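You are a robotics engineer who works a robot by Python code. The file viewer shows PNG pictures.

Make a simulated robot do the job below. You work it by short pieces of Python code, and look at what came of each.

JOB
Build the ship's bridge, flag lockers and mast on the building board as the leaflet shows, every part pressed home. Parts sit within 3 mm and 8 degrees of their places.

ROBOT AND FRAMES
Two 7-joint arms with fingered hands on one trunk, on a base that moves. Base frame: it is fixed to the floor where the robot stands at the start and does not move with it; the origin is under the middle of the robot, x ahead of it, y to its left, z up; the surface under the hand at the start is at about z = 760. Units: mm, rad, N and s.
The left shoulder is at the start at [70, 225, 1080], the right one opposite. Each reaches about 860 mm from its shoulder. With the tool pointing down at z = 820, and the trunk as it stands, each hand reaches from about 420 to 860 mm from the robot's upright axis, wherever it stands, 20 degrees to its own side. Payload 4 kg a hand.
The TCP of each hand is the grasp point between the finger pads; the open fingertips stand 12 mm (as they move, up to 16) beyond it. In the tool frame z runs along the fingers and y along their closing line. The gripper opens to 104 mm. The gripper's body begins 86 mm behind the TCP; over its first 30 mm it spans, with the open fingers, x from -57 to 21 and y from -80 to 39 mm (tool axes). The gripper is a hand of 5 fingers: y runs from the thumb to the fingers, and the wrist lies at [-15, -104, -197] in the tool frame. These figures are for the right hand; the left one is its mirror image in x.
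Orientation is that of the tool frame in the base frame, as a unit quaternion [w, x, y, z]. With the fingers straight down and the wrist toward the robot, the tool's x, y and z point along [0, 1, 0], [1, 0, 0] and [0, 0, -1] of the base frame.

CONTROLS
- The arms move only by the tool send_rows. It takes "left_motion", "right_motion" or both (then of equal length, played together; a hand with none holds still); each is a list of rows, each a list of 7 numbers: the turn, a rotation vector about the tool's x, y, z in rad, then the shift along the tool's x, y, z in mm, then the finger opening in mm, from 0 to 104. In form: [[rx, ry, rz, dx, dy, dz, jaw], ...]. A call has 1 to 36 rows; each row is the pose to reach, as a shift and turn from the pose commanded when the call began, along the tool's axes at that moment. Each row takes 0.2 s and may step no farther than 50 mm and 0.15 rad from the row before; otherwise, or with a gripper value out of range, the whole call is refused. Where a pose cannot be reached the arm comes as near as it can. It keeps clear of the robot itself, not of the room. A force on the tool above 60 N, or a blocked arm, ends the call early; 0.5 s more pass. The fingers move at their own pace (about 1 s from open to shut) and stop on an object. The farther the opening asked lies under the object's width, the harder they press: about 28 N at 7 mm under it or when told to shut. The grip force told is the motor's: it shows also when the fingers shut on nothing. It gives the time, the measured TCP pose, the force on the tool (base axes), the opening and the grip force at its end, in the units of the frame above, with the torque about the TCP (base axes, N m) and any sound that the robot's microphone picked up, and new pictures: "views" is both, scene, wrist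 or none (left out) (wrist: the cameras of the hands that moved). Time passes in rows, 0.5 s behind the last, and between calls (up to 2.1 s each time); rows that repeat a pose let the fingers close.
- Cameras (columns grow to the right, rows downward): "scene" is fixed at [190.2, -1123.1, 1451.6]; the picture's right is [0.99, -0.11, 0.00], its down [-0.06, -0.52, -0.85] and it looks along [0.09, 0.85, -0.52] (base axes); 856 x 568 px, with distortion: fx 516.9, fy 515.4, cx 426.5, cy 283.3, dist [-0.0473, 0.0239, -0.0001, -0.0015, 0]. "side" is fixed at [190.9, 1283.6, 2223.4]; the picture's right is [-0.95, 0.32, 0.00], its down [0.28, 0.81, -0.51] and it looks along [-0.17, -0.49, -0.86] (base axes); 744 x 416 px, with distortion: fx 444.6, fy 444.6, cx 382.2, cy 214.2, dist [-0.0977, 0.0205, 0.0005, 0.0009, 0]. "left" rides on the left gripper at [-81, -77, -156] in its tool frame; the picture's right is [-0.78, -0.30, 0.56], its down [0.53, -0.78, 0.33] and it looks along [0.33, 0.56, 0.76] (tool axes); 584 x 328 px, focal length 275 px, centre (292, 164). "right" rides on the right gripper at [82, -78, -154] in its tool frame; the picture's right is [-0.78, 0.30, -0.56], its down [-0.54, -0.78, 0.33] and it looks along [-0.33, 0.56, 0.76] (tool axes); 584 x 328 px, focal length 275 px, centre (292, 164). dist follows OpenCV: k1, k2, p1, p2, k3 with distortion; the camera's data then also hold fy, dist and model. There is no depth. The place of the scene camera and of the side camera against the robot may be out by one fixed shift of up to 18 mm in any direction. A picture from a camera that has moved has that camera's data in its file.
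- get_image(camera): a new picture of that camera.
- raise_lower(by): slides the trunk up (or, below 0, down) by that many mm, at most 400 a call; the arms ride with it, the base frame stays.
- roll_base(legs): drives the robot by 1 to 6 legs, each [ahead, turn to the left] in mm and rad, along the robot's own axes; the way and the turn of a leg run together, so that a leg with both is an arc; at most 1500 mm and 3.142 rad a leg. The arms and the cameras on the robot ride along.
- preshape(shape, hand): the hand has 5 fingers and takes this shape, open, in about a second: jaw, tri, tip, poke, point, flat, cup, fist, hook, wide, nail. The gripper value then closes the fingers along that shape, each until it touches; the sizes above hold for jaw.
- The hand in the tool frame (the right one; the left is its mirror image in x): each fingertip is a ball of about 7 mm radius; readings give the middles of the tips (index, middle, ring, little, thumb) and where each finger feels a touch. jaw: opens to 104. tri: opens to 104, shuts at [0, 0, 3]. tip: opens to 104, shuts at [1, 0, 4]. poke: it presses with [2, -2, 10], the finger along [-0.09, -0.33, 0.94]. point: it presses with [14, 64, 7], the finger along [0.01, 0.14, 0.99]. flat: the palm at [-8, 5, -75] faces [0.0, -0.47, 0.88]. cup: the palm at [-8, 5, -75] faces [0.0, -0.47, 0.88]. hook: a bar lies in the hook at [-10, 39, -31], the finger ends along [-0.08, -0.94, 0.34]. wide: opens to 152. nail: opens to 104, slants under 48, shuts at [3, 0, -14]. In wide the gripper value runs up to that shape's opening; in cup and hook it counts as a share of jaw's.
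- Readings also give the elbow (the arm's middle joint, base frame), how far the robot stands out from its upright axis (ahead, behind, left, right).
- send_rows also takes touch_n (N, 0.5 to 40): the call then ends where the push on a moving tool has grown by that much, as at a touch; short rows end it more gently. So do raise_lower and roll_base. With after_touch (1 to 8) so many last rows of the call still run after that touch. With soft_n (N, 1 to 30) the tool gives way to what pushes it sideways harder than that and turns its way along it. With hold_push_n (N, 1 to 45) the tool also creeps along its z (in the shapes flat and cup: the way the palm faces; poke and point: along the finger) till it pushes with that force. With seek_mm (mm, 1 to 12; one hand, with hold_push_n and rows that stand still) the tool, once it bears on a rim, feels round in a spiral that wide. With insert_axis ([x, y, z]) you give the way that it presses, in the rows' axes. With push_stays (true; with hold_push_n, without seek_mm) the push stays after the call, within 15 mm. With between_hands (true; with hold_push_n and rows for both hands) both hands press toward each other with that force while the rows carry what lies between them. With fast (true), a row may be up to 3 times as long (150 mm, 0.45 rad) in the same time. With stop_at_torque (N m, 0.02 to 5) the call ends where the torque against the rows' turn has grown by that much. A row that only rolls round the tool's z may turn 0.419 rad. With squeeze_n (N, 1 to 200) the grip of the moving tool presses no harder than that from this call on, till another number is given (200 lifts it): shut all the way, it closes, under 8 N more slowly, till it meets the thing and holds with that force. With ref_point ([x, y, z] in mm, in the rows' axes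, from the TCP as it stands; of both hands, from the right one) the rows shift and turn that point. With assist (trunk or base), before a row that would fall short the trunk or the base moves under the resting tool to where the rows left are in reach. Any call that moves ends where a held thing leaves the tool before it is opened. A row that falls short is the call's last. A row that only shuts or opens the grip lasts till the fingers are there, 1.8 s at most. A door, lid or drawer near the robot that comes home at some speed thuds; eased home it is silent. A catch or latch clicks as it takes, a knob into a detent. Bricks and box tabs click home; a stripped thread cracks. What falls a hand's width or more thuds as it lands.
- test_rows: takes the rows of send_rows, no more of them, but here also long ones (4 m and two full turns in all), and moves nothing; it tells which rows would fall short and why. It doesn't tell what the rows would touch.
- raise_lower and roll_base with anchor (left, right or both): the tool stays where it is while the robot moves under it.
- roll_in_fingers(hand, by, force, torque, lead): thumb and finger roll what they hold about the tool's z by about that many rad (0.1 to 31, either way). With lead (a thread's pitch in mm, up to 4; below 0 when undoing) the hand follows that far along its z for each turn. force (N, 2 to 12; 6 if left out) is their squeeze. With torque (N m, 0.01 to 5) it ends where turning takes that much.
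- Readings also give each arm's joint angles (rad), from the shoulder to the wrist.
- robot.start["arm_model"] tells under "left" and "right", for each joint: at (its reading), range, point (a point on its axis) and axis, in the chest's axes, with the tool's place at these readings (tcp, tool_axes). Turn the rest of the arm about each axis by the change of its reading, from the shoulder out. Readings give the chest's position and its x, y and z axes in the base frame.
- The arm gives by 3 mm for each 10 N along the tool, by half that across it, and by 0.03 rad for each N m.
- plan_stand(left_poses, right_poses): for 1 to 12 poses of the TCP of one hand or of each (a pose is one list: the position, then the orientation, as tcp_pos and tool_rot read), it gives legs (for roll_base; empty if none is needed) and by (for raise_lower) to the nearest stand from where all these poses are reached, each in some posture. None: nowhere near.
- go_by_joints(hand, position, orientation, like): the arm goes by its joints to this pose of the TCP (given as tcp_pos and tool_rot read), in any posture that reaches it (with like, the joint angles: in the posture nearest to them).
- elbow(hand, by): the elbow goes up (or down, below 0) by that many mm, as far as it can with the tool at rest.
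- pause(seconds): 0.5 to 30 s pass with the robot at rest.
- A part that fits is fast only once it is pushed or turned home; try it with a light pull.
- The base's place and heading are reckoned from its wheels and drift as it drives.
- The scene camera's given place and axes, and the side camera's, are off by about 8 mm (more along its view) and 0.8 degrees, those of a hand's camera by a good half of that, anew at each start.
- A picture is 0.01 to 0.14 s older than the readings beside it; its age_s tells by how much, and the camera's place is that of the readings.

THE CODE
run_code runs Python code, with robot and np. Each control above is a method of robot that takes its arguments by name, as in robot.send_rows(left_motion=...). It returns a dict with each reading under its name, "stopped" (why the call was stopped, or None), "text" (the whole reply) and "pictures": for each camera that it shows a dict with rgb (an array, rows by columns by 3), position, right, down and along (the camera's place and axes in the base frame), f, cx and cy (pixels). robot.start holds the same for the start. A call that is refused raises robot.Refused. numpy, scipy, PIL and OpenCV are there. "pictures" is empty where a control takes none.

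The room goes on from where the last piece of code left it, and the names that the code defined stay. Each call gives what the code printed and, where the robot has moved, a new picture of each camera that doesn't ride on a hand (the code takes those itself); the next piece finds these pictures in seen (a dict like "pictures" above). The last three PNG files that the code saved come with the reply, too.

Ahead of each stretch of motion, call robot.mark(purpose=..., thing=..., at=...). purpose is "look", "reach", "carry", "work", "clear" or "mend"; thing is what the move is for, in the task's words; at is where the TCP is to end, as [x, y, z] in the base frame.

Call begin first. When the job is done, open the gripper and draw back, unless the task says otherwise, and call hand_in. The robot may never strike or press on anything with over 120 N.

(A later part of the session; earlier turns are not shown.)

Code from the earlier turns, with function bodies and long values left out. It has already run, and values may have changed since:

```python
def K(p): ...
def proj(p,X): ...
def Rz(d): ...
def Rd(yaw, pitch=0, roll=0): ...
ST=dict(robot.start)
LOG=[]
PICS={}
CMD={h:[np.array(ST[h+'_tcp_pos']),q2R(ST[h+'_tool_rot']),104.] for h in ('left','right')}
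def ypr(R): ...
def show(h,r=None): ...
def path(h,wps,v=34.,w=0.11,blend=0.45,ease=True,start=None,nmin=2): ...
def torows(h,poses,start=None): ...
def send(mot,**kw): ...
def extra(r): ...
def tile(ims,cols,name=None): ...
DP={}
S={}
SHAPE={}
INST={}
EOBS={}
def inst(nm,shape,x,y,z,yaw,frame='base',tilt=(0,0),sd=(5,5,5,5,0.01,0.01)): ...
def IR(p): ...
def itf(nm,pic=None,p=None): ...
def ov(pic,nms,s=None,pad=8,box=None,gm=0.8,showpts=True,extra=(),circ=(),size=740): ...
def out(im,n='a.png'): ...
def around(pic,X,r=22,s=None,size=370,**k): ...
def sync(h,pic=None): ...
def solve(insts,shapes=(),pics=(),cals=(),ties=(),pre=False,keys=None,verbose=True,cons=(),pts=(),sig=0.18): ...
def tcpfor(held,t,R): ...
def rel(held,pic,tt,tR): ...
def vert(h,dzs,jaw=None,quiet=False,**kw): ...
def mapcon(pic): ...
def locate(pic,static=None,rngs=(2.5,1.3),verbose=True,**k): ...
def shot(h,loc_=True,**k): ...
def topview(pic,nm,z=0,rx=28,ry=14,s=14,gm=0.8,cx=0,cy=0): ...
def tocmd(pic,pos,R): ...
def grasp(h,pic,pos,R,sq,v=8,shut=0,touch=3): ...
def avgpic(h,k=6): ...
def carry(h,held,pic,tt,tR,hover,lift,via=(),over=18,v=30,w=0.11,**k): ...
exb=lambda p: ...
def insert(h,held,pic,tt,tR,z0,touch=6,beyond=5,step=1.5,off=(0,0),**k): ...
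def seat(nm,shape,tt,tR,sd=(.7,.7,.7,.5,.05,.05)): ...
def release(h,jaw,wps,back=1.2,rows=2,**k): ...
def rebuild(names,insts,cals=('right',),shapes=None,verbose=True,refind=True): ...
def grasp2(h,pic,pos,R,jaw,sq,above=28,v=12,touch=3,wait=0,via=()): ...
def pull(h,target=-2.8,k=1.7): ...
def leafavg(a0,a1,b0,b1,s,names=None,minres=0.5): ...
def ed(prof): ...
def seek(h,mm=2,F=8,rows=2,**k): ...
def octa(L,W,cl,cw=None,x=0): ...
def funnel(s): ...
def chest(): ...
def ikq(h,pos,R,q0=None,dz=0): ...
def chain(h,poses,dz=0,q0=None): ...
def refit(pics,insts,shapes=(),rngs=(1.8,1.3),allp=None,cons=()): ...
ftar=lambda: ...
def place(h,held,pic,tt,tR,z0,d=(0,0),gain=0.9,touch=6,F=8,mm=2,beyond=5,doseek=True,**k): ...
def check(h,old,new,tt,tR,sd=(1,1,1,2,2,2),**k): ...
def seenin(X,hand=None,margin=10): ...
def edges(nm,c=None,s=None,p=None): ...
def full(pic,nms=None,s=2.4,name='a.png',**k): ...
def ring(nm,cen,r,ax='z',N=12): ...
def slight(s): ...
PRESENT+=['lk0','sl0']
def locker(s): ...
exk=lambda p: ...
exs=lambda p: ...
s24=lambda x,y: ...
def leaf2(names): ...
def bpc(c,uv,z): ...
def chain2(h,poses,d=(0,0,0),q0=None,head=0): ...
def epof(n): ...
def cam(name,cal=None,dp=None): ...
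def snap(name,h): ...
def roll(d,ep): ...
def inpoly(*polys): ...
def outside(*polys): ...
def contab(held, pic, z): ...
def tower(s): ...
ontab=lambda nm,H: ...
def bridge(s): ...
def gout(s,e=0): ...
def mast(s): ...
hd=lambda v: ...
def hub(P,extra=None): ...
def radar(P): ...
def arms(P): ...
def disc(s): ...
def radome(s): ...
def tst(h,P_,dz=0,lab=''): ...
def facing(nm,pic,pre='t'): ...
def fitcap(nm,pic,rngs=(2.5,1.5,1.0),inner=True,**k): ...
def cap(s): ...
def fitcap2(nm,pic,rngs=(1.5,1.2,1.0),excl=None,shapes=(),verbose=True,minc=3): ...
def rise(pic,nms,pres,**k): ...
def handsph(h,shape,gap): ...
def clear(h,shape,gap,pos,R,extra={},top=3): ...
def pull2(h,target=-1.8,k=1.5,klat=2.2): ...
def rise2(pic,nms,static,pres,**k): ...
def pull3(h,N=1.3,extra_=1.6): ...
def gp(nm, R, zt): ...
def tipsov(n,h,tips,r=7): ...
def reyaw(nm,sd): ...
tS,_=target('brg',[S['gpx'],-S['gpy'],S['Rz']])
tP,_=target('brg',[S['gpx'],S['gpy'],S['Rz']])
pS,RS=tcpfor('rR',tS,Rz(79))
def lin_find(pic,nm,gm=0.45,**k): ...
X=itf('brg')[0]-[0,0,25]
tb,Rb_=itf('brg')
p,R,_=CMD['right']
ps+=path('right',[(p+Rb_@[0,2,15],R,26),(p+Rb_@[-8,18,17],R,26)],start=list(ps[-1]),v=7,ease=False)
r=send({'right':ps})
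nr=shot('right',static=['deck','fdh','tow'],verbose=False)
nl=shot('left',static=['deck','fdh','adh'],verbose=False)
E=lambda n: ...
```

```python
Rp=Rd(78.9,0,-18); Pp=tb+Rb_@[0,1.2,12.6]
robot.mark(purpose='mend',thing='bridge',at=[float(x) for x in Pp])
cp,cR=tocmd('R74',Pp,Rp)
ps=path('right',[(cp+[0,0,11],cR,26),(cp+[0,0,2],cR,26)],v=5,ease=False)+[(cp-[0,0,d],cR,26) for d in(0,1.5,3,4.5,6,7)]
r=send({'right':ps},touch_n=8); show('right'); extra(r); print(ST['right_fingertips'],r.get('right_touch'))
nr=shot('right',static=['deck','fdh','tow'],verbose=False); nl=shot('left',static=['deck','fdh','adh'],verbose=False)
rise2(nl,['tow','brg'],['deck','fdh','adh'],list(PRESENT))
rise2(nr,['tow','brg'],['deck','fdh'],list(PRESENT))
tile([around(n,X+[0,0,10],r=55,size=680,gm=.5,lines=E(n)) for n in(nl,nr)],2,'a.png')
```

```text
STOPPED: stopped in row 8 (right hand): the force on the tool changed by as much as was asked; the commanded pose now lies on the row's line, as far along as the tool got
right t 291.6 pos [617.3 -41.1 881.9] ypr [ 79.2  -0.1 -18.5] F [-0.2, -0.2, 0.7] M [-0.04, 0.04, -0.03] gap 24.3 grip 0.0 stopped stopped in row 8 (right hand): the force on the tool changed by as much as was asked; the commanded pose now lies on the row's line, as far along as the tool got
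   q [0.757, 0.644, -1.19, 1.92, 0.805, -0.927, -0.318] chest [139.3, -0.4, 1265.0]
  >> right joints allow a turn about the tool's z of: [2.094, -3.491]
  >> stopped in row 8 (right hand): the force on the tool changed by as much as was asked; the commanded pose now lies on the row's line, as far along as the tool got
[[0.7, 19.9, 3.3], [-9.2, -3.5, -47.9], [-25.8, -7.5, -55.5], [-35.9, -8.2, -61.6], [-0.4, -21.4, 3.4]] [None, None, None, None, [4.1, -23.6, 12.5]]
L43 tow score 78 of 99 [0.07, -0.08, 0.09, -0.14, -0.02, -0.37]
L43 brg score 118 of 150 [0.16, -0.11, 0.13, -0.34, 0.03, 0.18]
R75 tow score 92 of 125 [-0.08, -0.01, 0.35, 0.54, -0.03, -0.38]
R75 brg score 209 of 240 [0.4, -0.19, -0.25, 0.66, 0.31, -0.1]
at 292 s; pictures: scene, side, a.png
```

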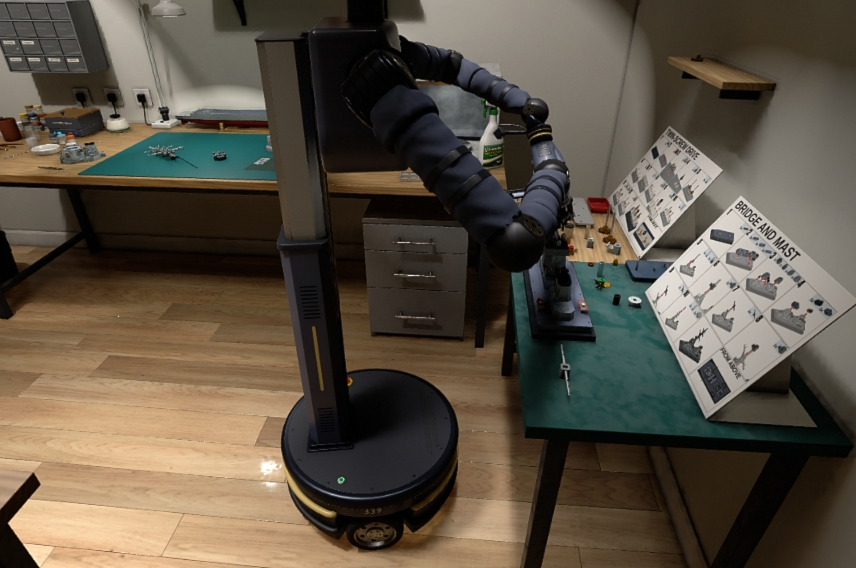

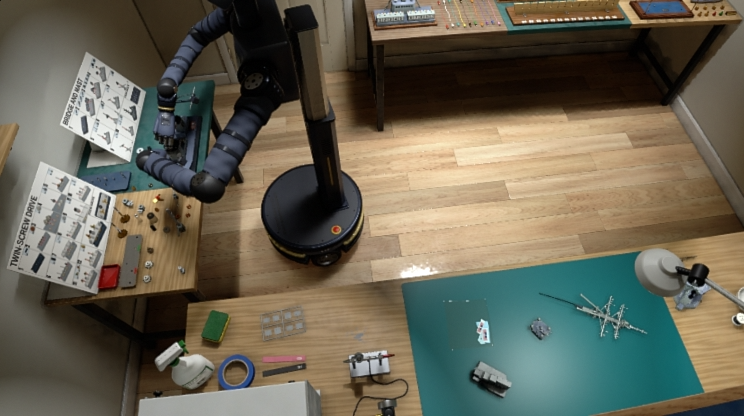

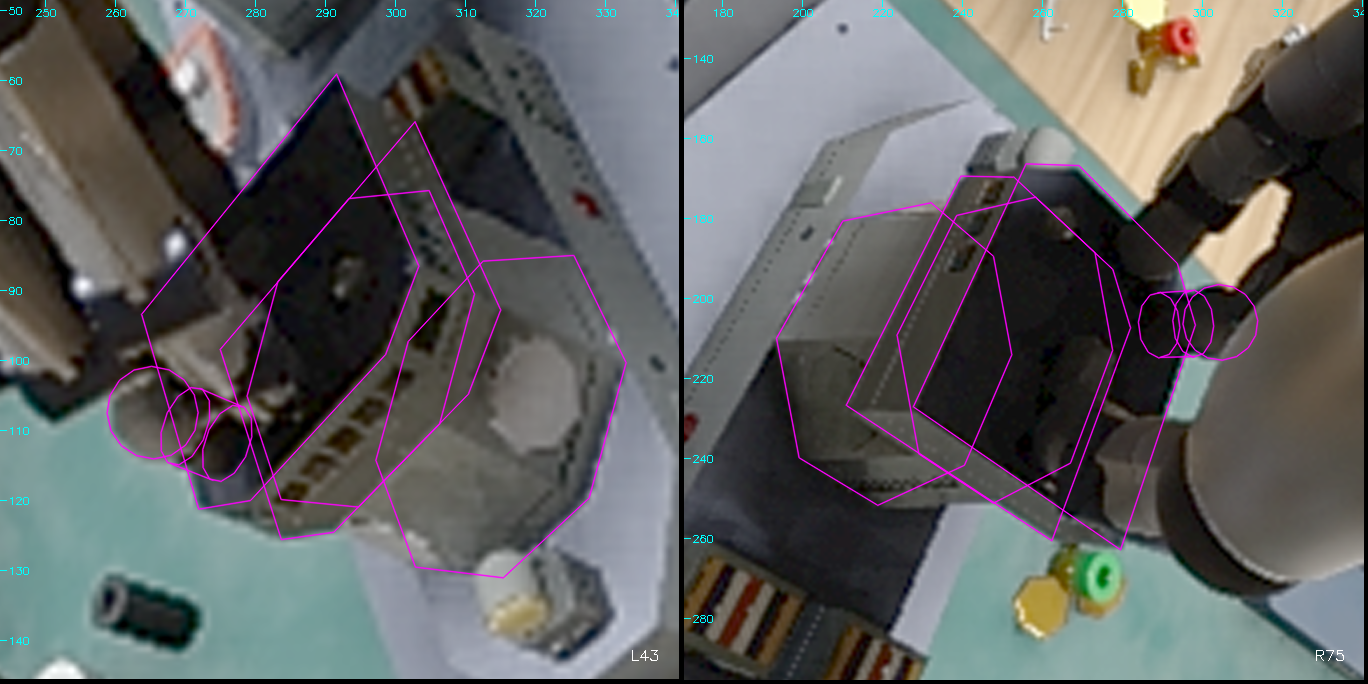

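```python
for i,l in enumerate(LOG):
    hd=[x for x in l['text'].split('\n') if 'heard' in x]
    if hd or (i>=76):
        s=''
        for h in('left','right'):
            if l.get(h+'_touch') is not None: s+=f" | {h} z={l[h+'_tcp_pos'][2]} F={l[h+'_contact_force']} M={l[h+'_moment']} g={l[h+'_grip_force']}"
        print(i,l['time'],hd,(l.get('stopped') or '')[:22],s)
```

```text
11 27.4 ['heard: snap'] stopped in row 6 (righ  | right z=811.4 F=[-0.2, -0.2, 1.5] M=[0.0, 0.12, -0.01] g=28.3
21 43.7 ['heard: snap']   | right z=805.5 F=[0.5, 2.2, 3.8] M=[-0.03, -0.01, -0.06] g=13.8
35 73.2 ['heard: snap'] stopped in row 8 (righ  | right z=806.5 F=[0.4, -0.9, 1.7] M=[0.01, 0.02, -0.02] g=6.1
43 96.1 ['heard: snap'] stopped in row 2 (righ  | right z=813.0 F=[-0.5, -1.3, 0.8] M=[-0.02, 0.01, 0.0] g=24.1
49 114.7 ['heard: snap'] stopped in row 9 (righ  | right z=843.7 F=[0.5, -1.4, 1.8] M=[-0.03, 0.05, -0.02] g=21.9
55 129.7 ['heard: snap']   | right z=830.8 F=[-0.4, -1.0, 4.7] M=[0.02, 0.01, 0.03] g=11.9
63 152.1 ['heard: snap'] stopped in row 8 (righ  | right z=831.5 F=[-0.7, -1.2, 1.7] M=[0.0, -0.05, -0.02] g=5.6
74 173.6 ['heard: snap']   | left z=831.9 F=[0.6, -2.5, 4.5] M=[0.01, -0.02, -0.01] g=11.8
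76 175.4 []   | left z=832.2 F=[0.1, -2.1, -4.0] M=[0.0, 0.0, 0.02] g=11.6
77 180.3 []  
78 182.7 []  
79 184.6 []   | left z=786.4 F=[0.0, 0.0, -0.3] M=[-0.01, -0.05, 0.0] g=19.8
80 188.9 []   | left z=856.8 F=[0.7, -0.3, 0.1] M=[-0.01, 0.03, 0.02] g=20.2
81 191.7 ['heard: snap'] stopped in row 10 (lef  | left z=844.0 F=[-0.1, 1.0, 1.6] M=[-0.01, 0.01, 0.02] g=19.4
82 192.5 []   | left z=844.4 F=[1.2, 0.5, -3.4] M=[-0.01, -0.03, -0.01] g=20.5
83 193.4 []   | left z=844.5 F=[-1.0, 0.5, -4.5] M=[-0.02, -0.02, -0.01] g=20.3
84 199.0 []  
85 201.4 []  
86 203.0 []   | left z=777.5 F=[0.0, 0.1, 6.2] M=[0.16, 0.11, 0.02] g=10.9 | right z=772.4 F=[0.9, -0.1, 0.0] M=[-0.02, -0.01, 0.02] g=15.1
87 204.8 []   | right z=883.5 F=[-0.5, -0.1, 0.1] M=[0.01, 0.0, 0.0] g=15.7
88 207.1 [] the force on the tool   | left z=773.7 F=[0.8, -0.2, 0.3] M=[0.02, 0.01, -0.01] g=0.1 | right z=859.1 F=[0.0, 0.5, -0.3] M=[0.0, 0.01, -0.04] g=14.8
89 208.6 []   | left z=773.6 F=[-0.1, 0.6, 1.5] M=[0.01, -0.03, 0.0] g=10.4 | right z=859.0 F=[0.7, 0.5, 0.0] M=[-0.04, 0.0, 0.0] g=15.0
90 210.7 []   | left z=902.2 F=[-1.2, -0.1, 0.1] M=[0.01, 0.06, -0.01] g=10.4 | right z=988.5 F=[0.0, -0.2, 0.5] M=[-0.03, 0.03, -0.02] g=15.4
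91 214.2 []   | left z=782.6 F=[0.4, 1.3, -0.3] M=[0.0, 0.01, 0.0] g=9.9 | right z=874.2 F=[0.3, 0.2, 0.7] M=[0.0, -0.05, -0.03] g=15.1
92 215.9 [] stopped in row 6 (left  | left z=777.1 F=[0.2, 0.4, 2.2] M=[0.01, 0.02, -0.03] g=10.4 | right z=874.5 F=[-0.7, 0.1, -0.1] M=[0.0, 0.02, -0.02] g=14.7
93 218.2 ['heard: snap']   | left z=776.6 F=[0.2, -0.9, -0.1] M=[0.01, -0.01, 0.02] g=9.9 | right z=865.2 F=[0.3, -0.9, 5.2] M=[0.01, 0.09, -0.01] g=14.8
94 220.0 []   | right z=866.6 F=[0.0, -1.5, -1.9] M=[0.02, 0.1, 0.03] g=15.0
95 221.9 []   | left z=771.5 F=[-0.5, -0.9, 4.8] M=[-0.07, -0.07, -0.03] g=0.1 | right z=866.7 F=[-0.5, -1.4, -2.2] M=[-0.04, 0.11, -0.02] g=14.7
96 223.6 ['heard: pop']   | left z=772.1 F=[-0.3, 1.0, 7.4] M=[0.03, 0.1, -0.01] g=11.6 | right z=866.8 F=[0.1, -0.7, -1.0] M=[-0.03, 0.04, -0.01] g=15.0
97 225.1 []   | left z=783.7 F=[-0.9, -0.7, -0.7] M=[-0.02, 0.01, 0.02] g=12.3 | right z=874.4 F=[-0.4, -0.5, -0.1] M=[0.02, 0.0, 0.02] g=15.2
98 227.6 [] stopped in row 9 (righ  | left z=783.7 F=[0.8, -0.1, -0.5] M=[0.0, 0.02, -0.02] g=12.1 | right z=865.7 F=[-0.4, -1.2, 1.2] M=[0.0, 0.05, -0.01] g=14.8
99 229.1 []   | left z=783.6 F=[-0.2, 0.5, -0.1] M=[0.0, -0.01, 0.0] g=11.9 | right z=864.8 F=[-1.2, -0.1, 10.6] M=[0.02, 0.09, 0.01] g=15.1
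100 230.4 []   | left z=784.1 F=[-0.1, 0.0, -0.5] M=[0.02, 0.06, -0.02] g=11.7 | right z=867.4 F=[0.7, 0.2, -0.5] M=[-0.01, -0.01, 0.02] g=14.7
101 232.5 []   | left z=784.0 F=[-1.1, 0.4, 0.0] M=[-0.02, 0.02, 0.05] g=11.9 | right z=874.6 F=[-0.4, -0.8, -0.4] M=[-0.05, 0.03, 0.0] g=14.4
102 235.4 [] stopped in row 11 (rig  | left z=784.0 F=[0.1, -0.4, -0.4] M=[-0.02, -0.03, 0.02] g=11.7 | right z=864.9 F=[0.7, -0.6, 2.1] M=[-0.01, 0.0, 0.0] g=15.0
103 238.3 []   | left z=783.9 F=[-0.1, -0.4, -0.4] M=[-0.01, 0.02, -0.01] g=12.4
104 240.1 []   | left z=784.0 F=[1.0, 0.7, 0.2] M=[0.0, -0.02, -0.03] g=11.4 | right z=842.5 F=[0.0, 0.3, -0.4] M=[-0.04, 0.0, 0.0] g=15.9
105 241.9 ['heard: snap'] stopped in row 6 (righ  | left z=784.1 F=[1.1, -0.1, 0.3] M=[0.01, -0.01, 0.02] g=11.9 | right z=842.4 F=[0.6, -0.3, 1.2] M=[0.02, 0.01, -0.04] g=15.7
106 242.8 []   | left z=783.8 F=[-0.3, -0.4, 0.5] M=[-0.04, 0.01, -0.01] g=12.4 | right z=842.8 F=[3.2, -1.2, -1.0] M=[0.01, -0.02, -0.01] g=16.3
107 248.3 []   | left z=878.9 F=[-0.1, -0.2, -0.2] M=[0.01, 0.0, 0.0] g=12.2
108 250.2 ['heard: snap']   | left z=868.5 F=[-0.8, 2.9, 6.4] M=[0.02, 0.09, 0.04] g=11.9
109 251.1 ['heard: pop']   | left z=872.5 F=[0.8, 0.2, -0.3] M=[-0.03, -0.03, 0.02] g=11.5
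110 254.6 []  
111 256.3 []   | left z=845.0 F=[-0.1, 0.1, 1.2] M=[-0.02, 0.0, 0.01] g=14.1
112 257.6 ['heard: snap']   | left z=844.6 F=[-0.8, -0.9, 8.3] M=[-0.02, 0.0, 0.0] g=14.2
113 260.0 []   | left z=845.6 F=[-0.1, -1.3, -2.7] M=[-0.05, -0.04, 0.0] g=14.0
114 263.4 []  
115 264.3 []  
116 265.5 []  
117 274.7 []  
118 276.4 []  
119 278.4 []   | left z=775.9 F=[0.4, 0.6, -0.4] M=[0.0, 0.0, -0.04] g=6.0 | right z=773.4 F=[-0.1, -0.2, 0.7] M=[-0.01, -0.01, 0.01] g=6.2
120 281.9 []   | left z=924.4 F=[-0.2, -0.4, -0.2] M=[0.01, -0.01, -0.01] g=5.6 | right z=892.3 F=[0.4, -0.6, 0.0] M=[-0.01, 0.01, 0.01] g=6.2
121 284.0 ['heard: snap']   | left z=924.4 F=[0.5, -0.4, -0.1] M=[0.01, -0.03, -0.01] g=5.9 | right z=883.1 F=[-1.2, 1.1, 4.2] M=[0.02, -0.02, -0.04] g=6.3
122 285.3 ['heard: pop']   | left z=924.4 F=[-0.6, 0.2, -0.1] M=[0.01, 0.02, 0.01] g=6.0 | right z=887.1 F=[-0.8, 0.5, -0.1] M=[0.08, -0.02, -0.02] g=6.5
123 286.4 ['heard: snap']   | left z=924.4 F=[0.3, -0.5, -0.5] M=[-0.03, -0.02, 0.0] g=5.6 | right z=883.6 F=[-1.1, -0.1, 3.9] M=[-0.02, 0.02, -0.02] g=5.9
124 289.5 []   | left z=924.4 F=[-0.1, -0.2, -0.4] M=[-0.04, -0.02, 0.0] g=6.4
125 291.6 [] stopped in row 8 (righ  | left z=923.0 F=[0.5, -0.3, 0.2] M=[-0.05, 0.01, 0.02] g=5.8 | right z=881.9 F=[-0.2, -0.2, 0.7] M=[-0.04, 0.04, -0.03] g=0.0
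at 292 s; pictures: none, as the robot has not moved
```

```python
svDP={k:v.copy() for k,v in DP.items()}
for p in ['R57','R58','R64','R65']:
    sv=list(PICS[p]['present']); print(p,PICS[p].get('time'),sv[-3:])
    rise2(p,['tow','brg'],['deck','fdh'],sv)
print(S['wH'] if 'wH' in S else None, [ (k,round(S[k],1)) for k in S if k[0] in 'w'])
print(itf('tow')[0],itf('fdh')[0])
```

```text
R57 None ['lkP', 'tow', 'brg']
R57 tow score 94 of 112 [0.08, -0.42, -1.29, 0.12, -0.63, -0.58]
R57 brg score 182 of 198 [0.19, -0.15, -0.31, -0.01, 0.11, -0.02]
R58 None ['lkP', 'tow', 'brg']
R58 tow score 95 of 115 [-0.11, -0.34, -0.27, 0.32, -0.68, -0.98]
R58 brg score 174 of 200 [-0.41, 0.15, 1.09, 0.35, 0.19, -0.6]
R64 None ['lkP', 'tow', 'brg']
R64 tow score 118 of 155 [-0.0, -0.02, -0.31, 0.41, -0.51, 0.05]
R64 brg score 127 of 149 [-0.03, -0.22, -0.43, -0.22, -0.31, -0.16]
R65 None ['lkP', 'tow', 'brg']
R65 tow score 125 of 163 [0.17, -0.31, -0.49, 0.14, -0.46, 0.09]
R65 brg score 90 of 107 [-0.15, -0.0, 0.31, -0.68, -0.24, -0.01]
34.13309759998932 [('wL', np.float64(56.0)), ('wW', np.float64(50.2)), ('wcl', np.float64(15.1)), ('wcw', np.float64(15.0)), ('wBL', np.float64(61.0)), ('wBW', np.float64(54.9)), ('wBc', np.float64(16.7)), ('wH', np.float64(34.1))]
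[619.3 -43.1 851.6] [616.6 -56.9 817.5]
at 292 s; pictures: none, as the robot has not moved
```

```python
print({k:round(S[k],1) for k in S if k[0] in 'mpqshABYZD'})
for n in ['colA0','colB0','yardL0','yardS0','disc0']: print(n,INST[n]['shape'],INST[n]['p'].round(1))
def poleclr(h,shape,gap,R,tcp_rel,top,rp=5.5):
    """pole along z from 0 to top (origin on the held part's top face); TCP at tcp_rel"""
    Sp=handsph(h,shape,gap); P=Sp[:,:3]@R.T+tcp_rel; dz=np.clip(P[:,2],0,top)
    d=np.linalg.norm(P-np.c_[np.zeros((len(P),2)),dz],axis=1)-Sp[:,3]-rp; d[P[:,2]<8]=99; i=d.argmin(); return round(d[i],1),Sp[i].round(0).tolist()
for sh in('tri','tip'):
  for rl in(-10,0,5,10,15,20):
    R=Rd(0,0,rl); print(sh,rl,poleclr('right',sh,14.5,R,np.array([0,0,-9.])-R@[0,0,3.5],63.5))
print(seenin(itf('yardL0')[0])[:8])
P_=seenin(itf('yardL0')[0])[:4]
tile([around(p,itf('yardL0')[0],r=80,size=460,gm=.6,lines=list(edges('yardL0',cam(p)).values())) for p in P_[:3]],3,'a.png')
```

```text
{'sL': np.float64(13.8), 'sW': np.float64(14.1), 'sc': np.float64(2.1), 'sH': np.float64(10.5), 'sdr': np.float64(5.0), 'sdz': np.float64(6.5), 'sd0': np.float64(-5.2), 'sd1': np.float64(6.0), 'sdr0': np.float64(3.5), 'mL': np.float64(19.8), 'mW': np.float64(19.9), 'mc': np.float64(3.0), 'mH': np.float64(33.3), 'pL': np.float64(8.8), 'pW': np.float64(6.8), 'pH': np.float64(111.2), 'qH': 2.3, 'qd': np.float64(1.1), 'mBe': np.float64(1.0), 'stx': -19.5, 'sty': 23.7, 'stw': 4.5, 'hL': np.float64(9.1), 'hW': np.float64(7.0), 'AL': np.float64(18.9), 'AW': np.float64(18.9), 'Ac': np.float64(2.8), 'AH': np.float64(25.6), 'Ae': np.float64(0.6), 'Arx': 25.2, 'Arz': -3.9, 'Ary': 11.5, 'BL': np.float64(16.1), 'BW': np.float64(16.4), 'Bc': np.float64(2.5), 'BH': np.float64(21.4), 'Be': np.float64(0.6), 'Brx': 17.0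, 'Brz': -2.9, 'Bry': 2.7, 'YL': np.float64(17.7), 'YW': np.float64(17.6), 'Yc': np.float64(2.8), 'YH': np.float64(23.9), 'Ye': np.float64(0.6), 'Yaz': np.float64(-3.4), 'Ya1': 45.0, 'Yar': np.float64(1.7), 'ZL': np.float64(15.0), 'ZW': np.float64(15.4), 'Zc': np.float64(2.7), 'ZH': np.float64(19.4), 'Ze': np.float64(0.6), 'Zaz': np.float64(-3.3), 'Za1': 35.0, 'Zar': np.float64(1.4), 'Dr': np.float64(14.9), 'DH': 13.9, 'Dt': np.float64(7.3), 'Dr0': 10.0}
colA0 colA [852.1  90.9 785.3 141.8   0.   -0. ]
colB0 colB [792.8 136.8 781.2  69.3  -0.   -0. ]
yardL0 yardL [ 537.1 -387.   783.3  -13.     0.    -0. ]
yardS0 yardS [657.2 126.6 779.3   9.5  -0.    0. ]
disc0 disc [ 786.4 -161.5  773.4   91.5    0.    -0. ]
tri -10 (np.float64(3.2), [-27.0, -5.0, -58.0, 8.0])
tri 0 (np.float64(3.8), [2.0, 18.0, -92.0, 20.0])
tri 5 (np.float64(4.2), [2.0, 18.0, -92.0, 20.0])
tri 10 (np.float64(6.4), [2.0, 18.0, -92.0, 20.0])
tri 15 (np.float64(9.9), [2.0, 18.0, -92.0, 20.0])
tri 20 (np.float64(11.4), [9.0, 25.0, -12.0, 8.0])
tip -10 (np.float64(-13.3), [-9.0, -0.0, -48.0, 8.0])
tip 0 (np.float64(-4.8), [-9.0, 2.0, -43.0, 8.0])
tip 5 (np.float64(-1.0), [-9.0, 4.0, -38.0, 9.0])
tip 10 (np.float64(2.4), [-9.0, 4.0, -38.0, 9.0])
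tip 15 (np.float64(5.7), [-9.0, 4.0, -38.0, 9.0])
tip 20 (np.float64(8.8), [-9.0, 4.0, -38.0, 9.0])
['R8', 'R32', 'R7b', 'R31', 'R6', 'R51', 'R49', 'R39']
at 292 s; pictures: a.png
```

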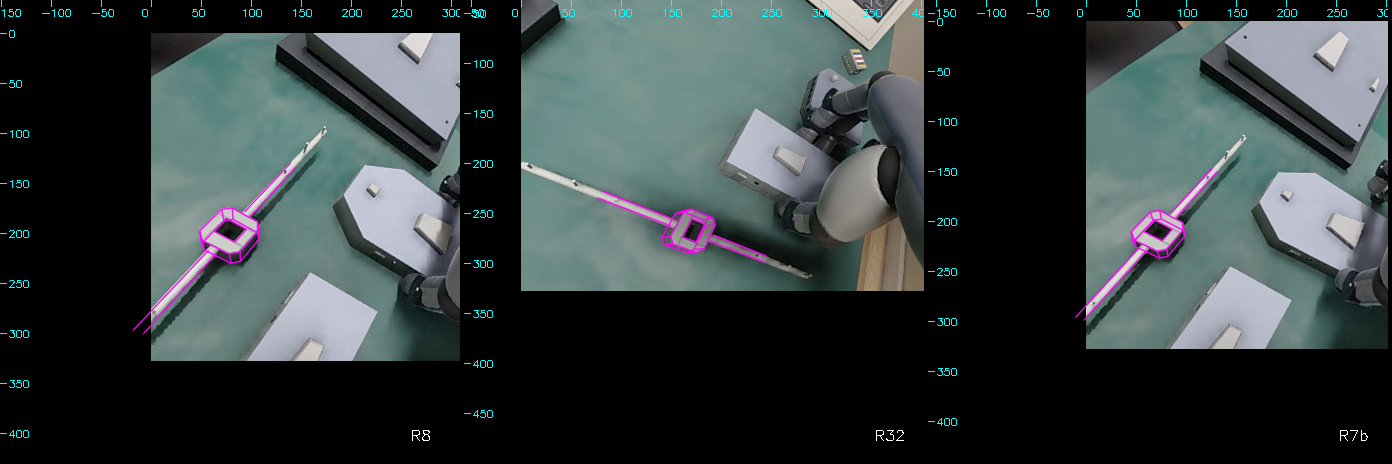

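```python
sync('right'); CMD['right'][2]=26
pP,RP_=tcpfor('rL2',tP,Rz(-101)); print(pP,ypr(RP_))
Ry_=Rd(-13,0,8); hy=itf('yardL0')[0]+[0,0,75]-Ry_[:,2]*0+[-3,-10,0]
p,R,_=CMD['right']
pr=path('right',[(p+[-3,0,45],R,26),((575,-230,945),Rd(40,0,-8),60),(hy,Ry_,100)],v=34,w=0.11)
offL=np.array([-1.1,0.4,1.4])
pl=path('left',[(pP+offL+[3,25,36],RP_,0),(pP+offL+[0,0,9.5],RP_,0)],v=22,w=0.08)
n0=max(6,len(pr)-len(pl)); pl=[tuple(CMD['left'])]*n0+pl
print(len(pr),len(pl),n0,[round(float(np.linalg.norm(a[0]-b[0]))) for a,b in zip(pl,pr)])
for h,ps in(('right',pr),('left',pl)): print(robot.test_rows(**{h+'_motion':torows(h,ps)})['text'][:100])
```

```text
[604.  -25.7 883.1] [-101.9    3.1   16.3]
19 19 9 [171, 170, 190, 219, 247, 276, 305, 333, 358, 374, 376, 375, 374, 373, 372, 372, 374, 378, 380]
every row is in reach
right fingertips at the last pose, as now bent (base frame): [[555.0, -401.0, 
every row is in reach
left fingertips at the last pose, as now bent (base frame): [[601.0, -37.0, 89
at 292 s; pictures: scene, side
```

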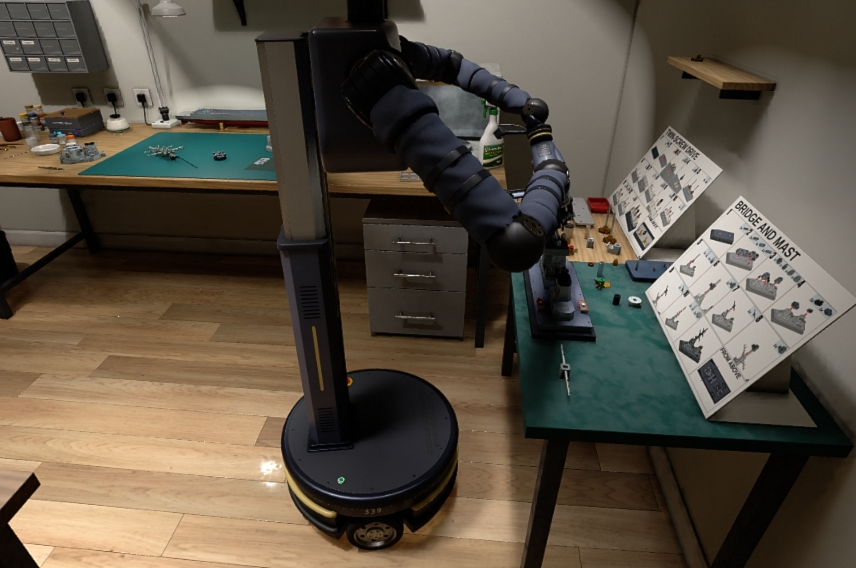

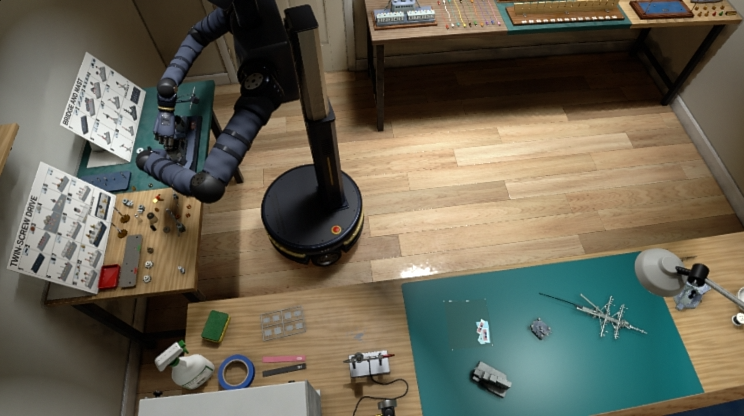

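```python
robot.mark(purpose='carry',thing='port radome',at=[float(x) for x in pP])
r=send({'left':pl,'right':pr}); show('left'); show('right'); extra(r)
print(ST['left_fingertips'],r.get('left_touch'))
PRESENT.append('rL2'); nl=shot('left'); PRESENT.remove('rL2'); nr=shot('right')
rel('rL2',nl,tP,Rz(-101))
full(nr,name='b.png')
L_=list(edges('rL2',cam(nl)).values())+[e for k,e in edges('brg',cam(nl)).items() if k[0] in 'tcM']+list(edges('radS',cam(nl)).values())
tile([around(nl,tP,r=40,size=680,gm=.5,lines=L_),around(nl,itf('rL2',cam(nl))[0]-[0,0,8],r=20,size=680,gm=.45)],2,'a.png')
```

```text
left t 295.9 pos [603.7 -25.5 893.3] ypr [-101.5    3.3   16.4] F [-1.3, -1.0, 0.1] M [-0.03, 0.04, -0.02] gap 10.1 grip 5.9 stopped None
   q [1.246, 0.541, -1.73, 1.766, 1.405, -0.576, -0.684] chest [140.2, -0.2, 1262.5]
right t 295.9 pos [ 535.9 -397.6  859.5] ypr [-13.   -0.4   8.4] F [-0.4, 0.0, 0.5] M [0.0, -0.03, 0.0] gap 96.1 grip 0.0 stopped None
   q [0.072, 1.56, -0.841, 2.093, 0.279, -0.572, 1.593] chest [140.2, -0.2, 1262.5]
  >> left joints allow a turn about the tool's z of: [3.142, -2.618]
  >> right joints allow a turn about the tool's z of: [2.269, -0.349]
[[-1.3, 12.1, 3.7], [8.2, -2.6, -57.6], [25.1, -4.1, -66.1], [37.2, -5.0, -69.5], [0.8, -12.9, 3.1]] [[-0.1, 6.2, 2.8], None, None, None, [1.2, -7.0, 3.2]]
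d L44 [0.92, -0.76, -0.73, 0.19, 1.16, -0.18] sd [0.32, 0.21, 0.24, 0.08, 0.06, 0.08]
rms {'L44:deck': 0.04, 'L44:fdh': 0.07, 'L44:adh': 0.1, 'L44:tow': 0.26, 'L44:brg': 0.15}
map 22 0.07
true-cmd [1.13, -0.02, -1.19] [0.33, 0.11, 0.06]
d R76 [0.6, -0.17, 1.57, -0.21, 0.79, -0.13] sd [0.55, 0.57, 0.46, 0.13, 0.18, 0.19]
rms {'R76:deck': 0.06, 'R76:adh': 0.12}
map 20 0.02
true-cmd [0.74, -1.0, 1.01] [-0.04, -0.43, 0.26]
part - target (target axes): [-0.38, -0.04, 9.71] yaw,pitch,roll [0.34, -0.11, 0.06]
at 296 s; pictures: scene, side, b.png, a.png
```

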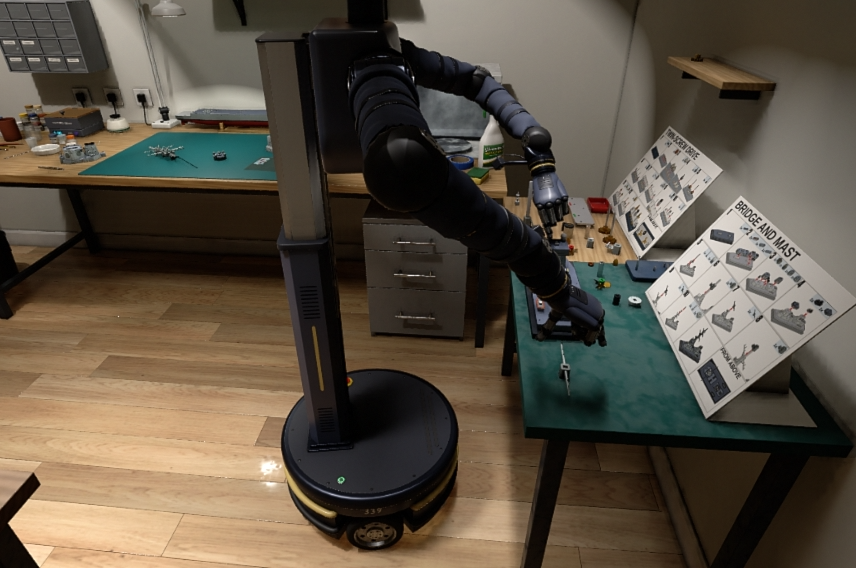

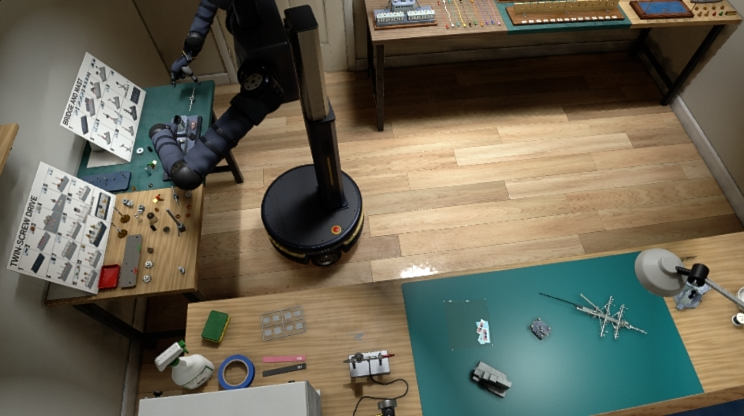

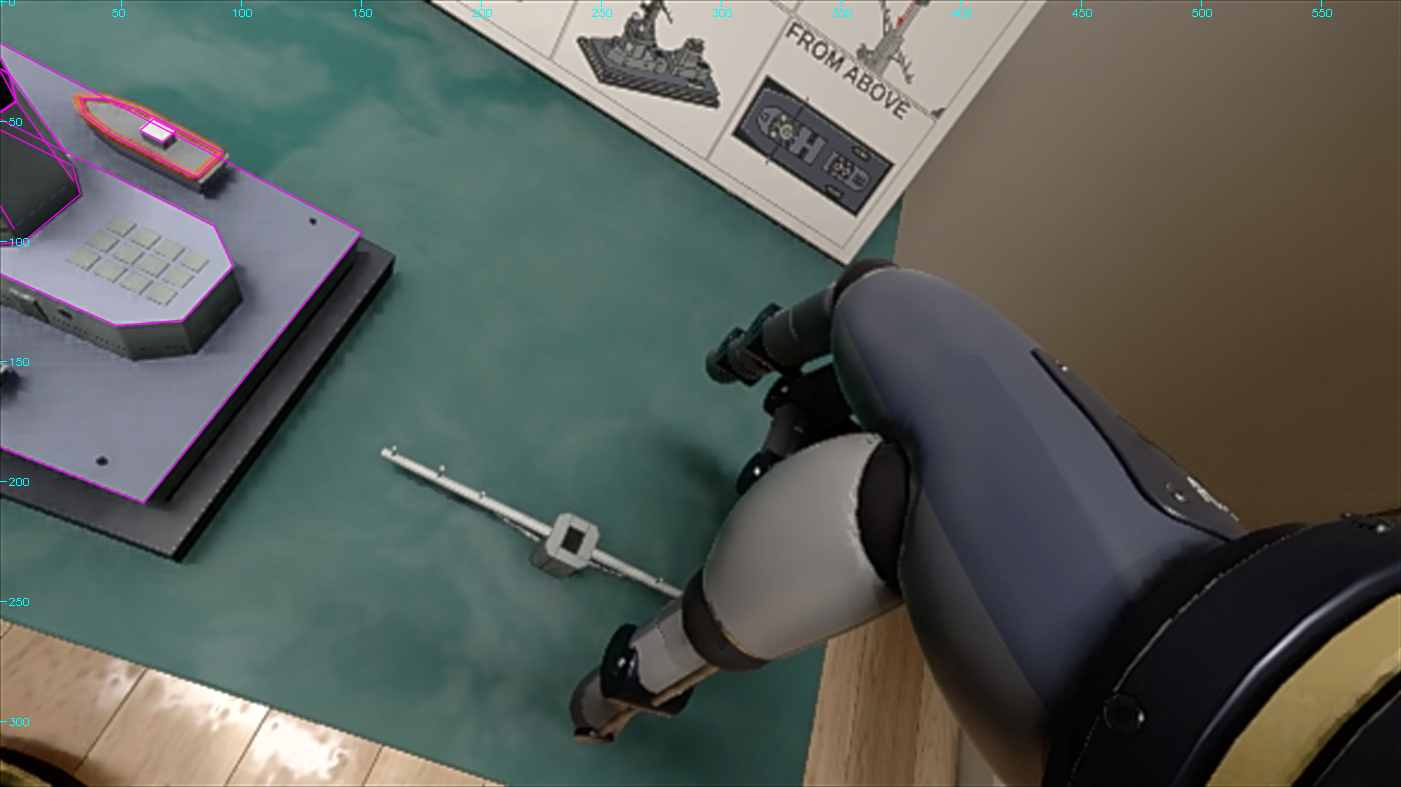

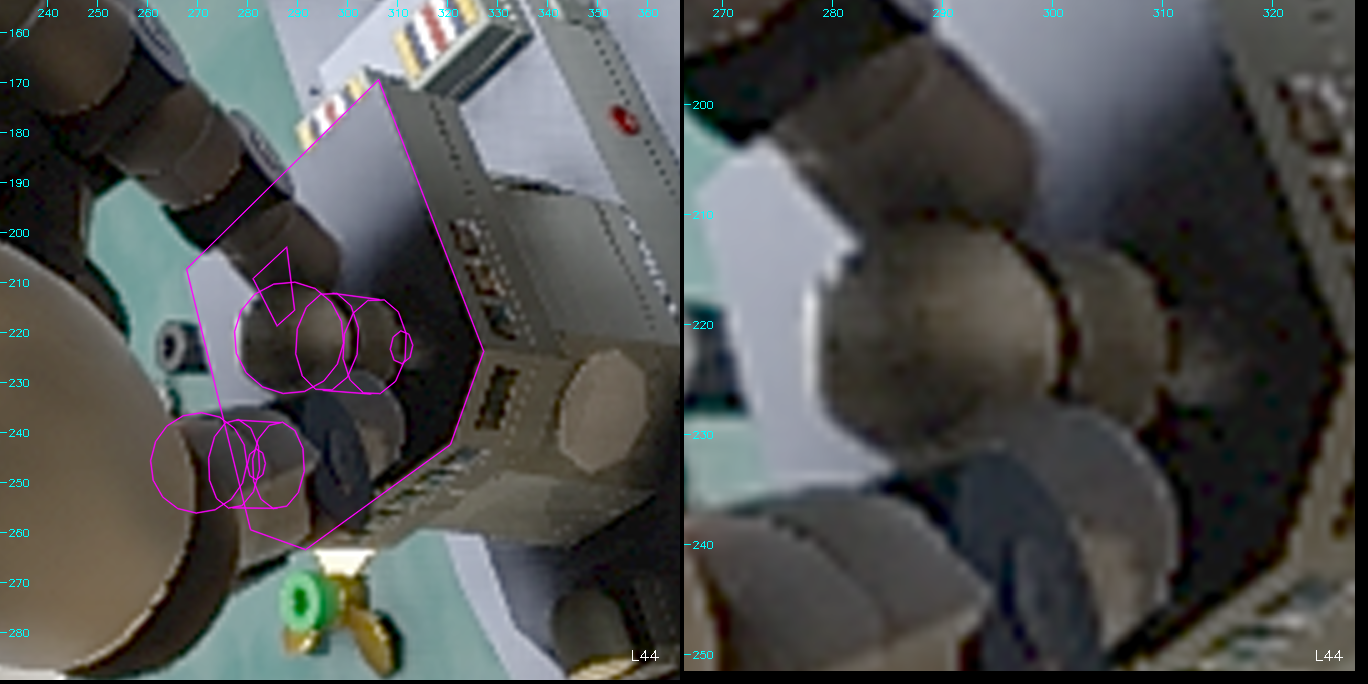

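```python
PICS['L44']['present']=[x for x in PICS['L44']['present'] if x!='rL2']
I=INST['rL2']; INST['rL3']=dict(I,p=I['p'].copy(),p0=I['p'].copy(),sd=np.array([.7,.7,.7,.01,3,3]))
ex=lambda p:((p[:,1]>227)&(p[:,0]>286))|((p[:,0]>288)&(p[:,0]<298.5)&(p[:,1]>217))
for rg in(2,1.2):
    lin_find('L44','rL3',gm=0.6,rng=rg,only=['g','cf','d'],trim=0.2,minc=5,usemask=False,excl=ex)
    o=EOBS[('L44','rL3')]
    for k in list(o):
        if k.startswith('cf'):
            o[k]=o[k][o[k][:,0]>304.5]
            if not len(o[k]): del o[k]
    solve(['rL3'],keys=[('L44','rL3')])
d,e=rel('rL3','L44',tP,Rz(-101))
t,R=itf('rL3',cam('L44')); print('bottom',Rz(-101).T@(t-R[:,2]*S['Rz']-tP+[0,0,S['Rz']]))
out(ov('L44',['rL3'],size=700,gm=.5))
```

```text
i rL3 [-0.89, -0.04, 1.76, -0.0, -4.18, -7.91] sd [0.22, 0.24, 0.43, 0.01, 0.5, 0.5]
rms {'L44:rL3': 0.36}
i rL3 [-1.01, -0.21, 1.91, -0.0, -6.2, -7.04] sd [0.22, 0.23, 0.42, 0.01, 0.49, 0.45]
rms {'L44:rL3': 0.24}
part - target (target axes): [-1.56, -0.98, 9.82] yaw,pitch,roll [-2.36, -9.2, 9.55]
bottom [ 0.9  1.4 10.2]
at 296 s; pictures: a.png
```

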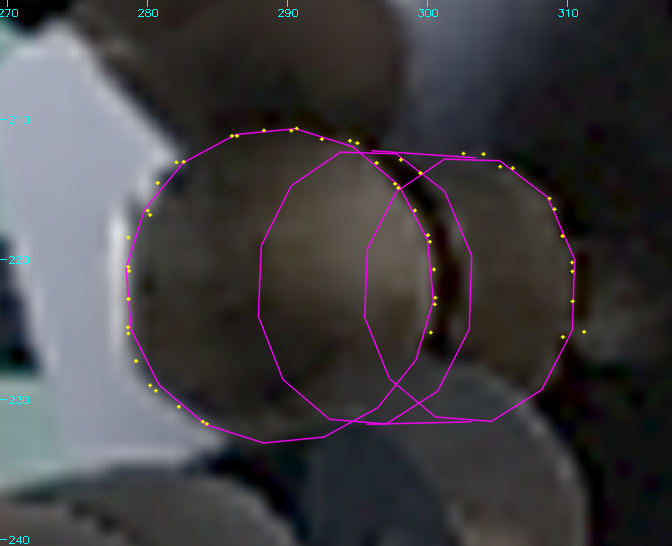

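```python
inst('rL4','rad',-0.76,0.04,1.42,0,frame='left',tilt=(-2.9,-10.3),sd=(.7,.7,.7,.01,3,3))
d,e=rel('rL4','L44',tP,Rz(-101)); t,R=itf('rL4',cam('L44')); print('bottom',Rz(-101).T@(t-R[:,2]*S['Rz']-tP+[0,0,S['Rz']]))
robot.mark(purpose='work',thing='port radome',at=[float(x) for x in pP])
r=insert('left','rL4','L44',tP,Rz(-101+e[0]),7.5,touch=6,beyond=4.5)
print(ST['left_fingertips'],r.get('left_touch'))
PRESENT.append('rL4'); nl=shot('left'); PRESENT.remove('rL4'); rel('rL4',nl,tP,Rz(-101)); inst('radP','rad',*tP,0)
L_=list(edges('radP',cam(nl)).values())+[e for k,e in edges('brg',cam(nl)).items() if k[0] in 'tM']
tile([around(nl,tP-[0,0,8],r=20,size=680,gm=.45,lines=L_),around(nl,tP-[0,0,8],r=20,size=680,gm=.45)],2,'a.png')
```

```text
part - target (target axes): [-1.29, -0.61, 9.43] yaw,pitch,roll [-1.41, -6.03, 6.17]
bottom [0.3 1.  9.6]
left t 298.5 pos [603.6 -26.2 882.4] ypr [-102.    -2.7   10.2] F [-1.3, 0.2, 4.6] M [-0.04, -0.02, -0.01] gap 8.4 grip 6.4 stopped None
   q [1.278, 0.45, -1.742, 1.672, 1.489, -0.716, -0.684] chest [139.3, -0.9, 1262.3]
  >> left joints allow a turn about the tool's z of: [2.793, -2.618]
by the readings the part is -1.5 above its seat
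[[-0.5, 9.5, 4.4], [8.2, -2.6, -57.6], [25.1, -4.1, -66.1], [37.2, -5.0, -69.5], [-1.1, -11.9, 2.6]] [[-1.9, 7.9, 6.9], None, None, None, [0.4, -6.6, 2.1]]
d L45 [0.72, 0.22, -0.66, 0.09, 0.53, 0.53] sd [0.32, 0.19, 0.21, 0.08, 0.05, 0.08]
rms {'L45:deck': 0.06, 'L45:fdh': 0.07, 'L45:adh': 0.09, 'L45:tow': 0.26, 'L45:brg': 0.17}
map 52 0.05
true-cmd [0.75, -0.23, 1.86] [0.16, 0.18, 0.05]
part - target (target axes): [0.4, -0.21, -0.26] yaw,pitch,roll [-1.59, -0.11, -0.04]
at 298 s; pictures: scene, side, a.png
```

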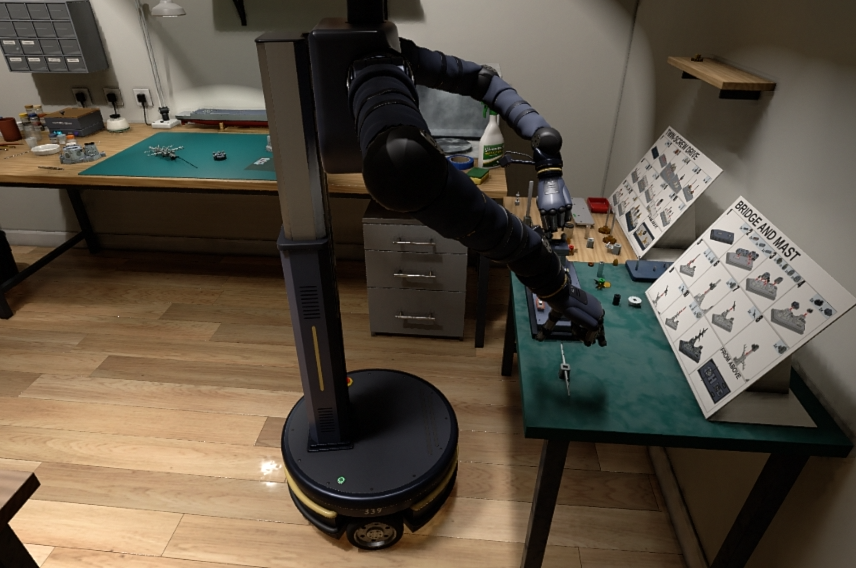

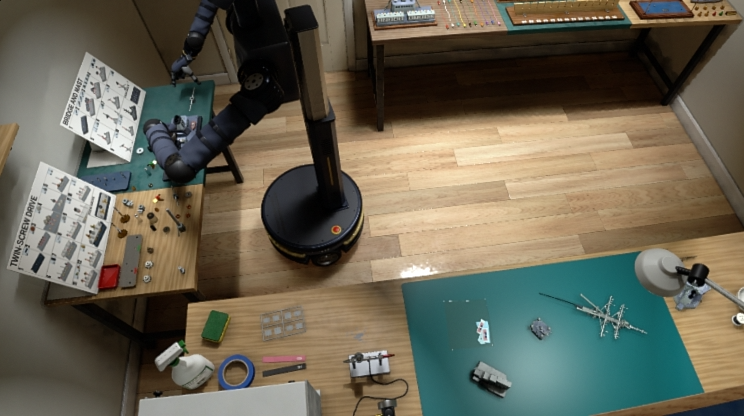

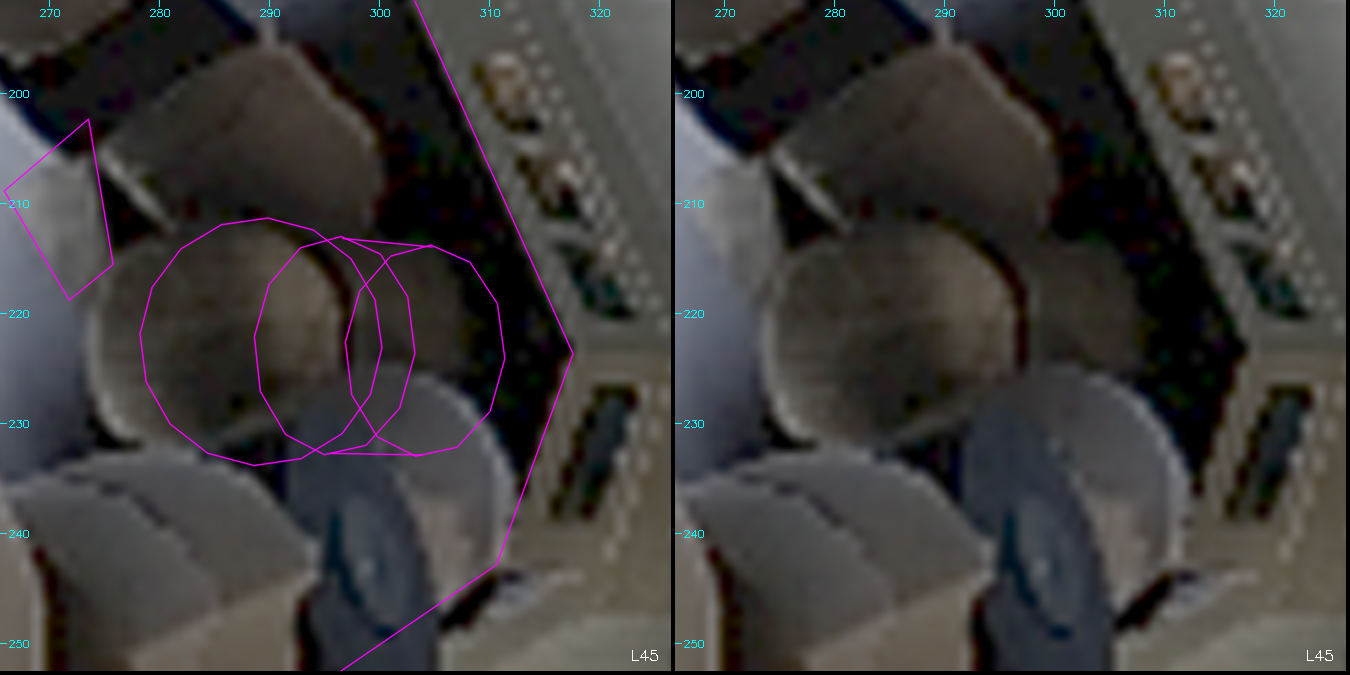

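```python
PICS['L45']['present']=[x for x in PICS['L45']['present'] if x!='rL4']
c=cam('L45'); Rs=Rz(79)
for v in ([0,0,1],[1,0,0],[0,1,0]): print(v,proj(c,tP+Rs@np.array(v,float))[0]-proj(c,tP)[0])
ex=lambda p:((p[:,1]>224)&(p[:,0]>281))|((p[:,1]>230))
for dz in(3.0,4.0,5.0):
    inst('_y','rad',*(tP+[0,0,4.2]),79,sd=(3,3,3,.01,5,5))
    con=(lambda dz:lambda s,ps,cams:((ps['_y'][:3]-IR(ps['_y'])[:,2]*S['Rz'])[2]-(tP[2]-S['Rz']+dz))/0.05)(dz)
    for rg in(2,1.2):
        lin_find('L45','_y',gm=0.5,rng=rg,only=['g','cf','d'],trim=0.2,minc=4,usemask=False,excl=ex)
        o=EOBS[('L45','_y')]
        for k in list(o):
            if k.startswith('cf') or k.startswith('d'):
                o[k]=o[k][o[k][:,0]>(301 if k[0]=='c' else 298)]
                if not len(o[k]): del o[k]
        solve(['_y'],keys=[('L45','_y')],cons=[con],verbose=False)
    t,R=itf('_y'); print(dz,'centre',(Rs.T@(t-tP)).round(2),'bottom',(Rs.T@(t-R[:,2]*S['Rz']-tP+[0,0,S['Rz']])).round(2),INST['_y']['p'][4:].round(1))
out(ov('L45',['_y'],size=700,gm=.45))
```

```text
[0, 0, 1] [-1.  -0.1]
[1, 0, 0] [0.5 1.4]
[0, 1, 0] [ 1.  -0.8]
3.0 centre [-0.1 -0.5  3. ] bottom [-0.2  0.   3. ] [0.3 1.9]
4.0 centre [0.4 0.2 4. ] bottom [0.3 0.7 4. ] [0.5 1.8]
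5.0 centre [1. 1. 5.] bottom [0.7 1.3 5. ] [1.  1.3]
at 298 s; pictures: a.png
```

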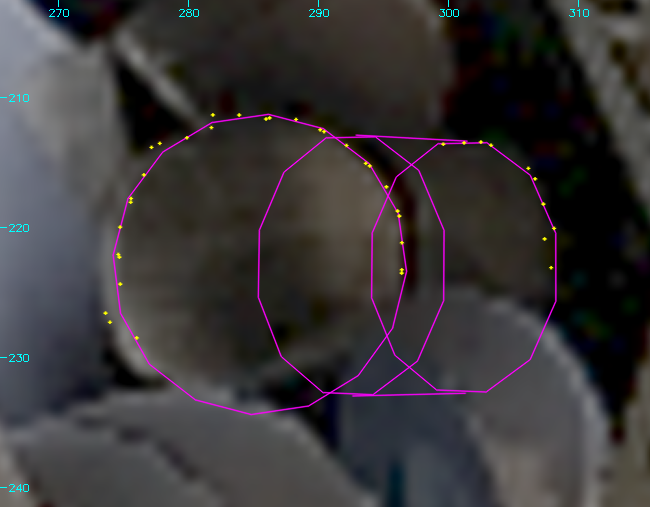

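```python
robot.mark(purpose='mend',thing='port radome',at=[float(x) for x in pP])
p,R,_=CMD['left']; q=p+Rs@[-0.35,-0.75,0]+[0,0,2.6]
r=send({'left':[(p+[0,0,2.6],R,0),(q,R,0),(q,R,0),(q,R,18),(q+[0,0,0.6],R,18)]}); show('left'); extra(r); print(ST['left_fingertips'],r.get('left_touch'))
nl=shot('left')
L_=list(edges('radP',cam(nl)).values())+[e for k,e in edges('brg',cam(nl)).items() if k[0] in 'tM']
tile([around(nl,tP-[0,0,8],r=20,size=680,gm=.45,lines=L_),around(nl,tP-[0,0,8],r=20,size=680,gm=.45)],2,'a.png')
```

```text
left t 300.5 pos [604.9 -28.6 883.9] ypr [-102.    -2.8   10.1] F [-0.1, 0.2, 0.9] M [0.01, 0.05, 0.01] gap 15.4 grip 0.0 stopped None
   q [1.279, 0.447, -1.738, 1.669, 1.492, -0.721, -0.684] chest [139.8, -1.2, 1262.3]
  >> left joints allow a turn about the tool's z of: [2.793, -2.443]
[[0.0, 16.1, 5.1], [8.2, -2.6, -57.6], [24.6, -3.8, -64.2], [37.2, -5.0, -69.5], [-0.9, -15.8, 4.0]] [[-3.9, 17.8, 13.4], None, None, None, None]
d L46 [1.37, 0.68, -1.57, -0.29, 1.5, 0.31] sd [0.31, 0.18, 0.21, 0.08, 0.05, 0.08]
rms {'L46:deck': 0.07, 'L46:fdh': 0.07, 'L46:adh': 0.12, 'L46:tow': 0.27, 'L46:brg': 0.22}
map 50 0.06
true-cmd [1.13, -1.14, -0.35] [0.15, 0.06, 0.0]
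at 300 s; pictures: scene, side, a.png
```

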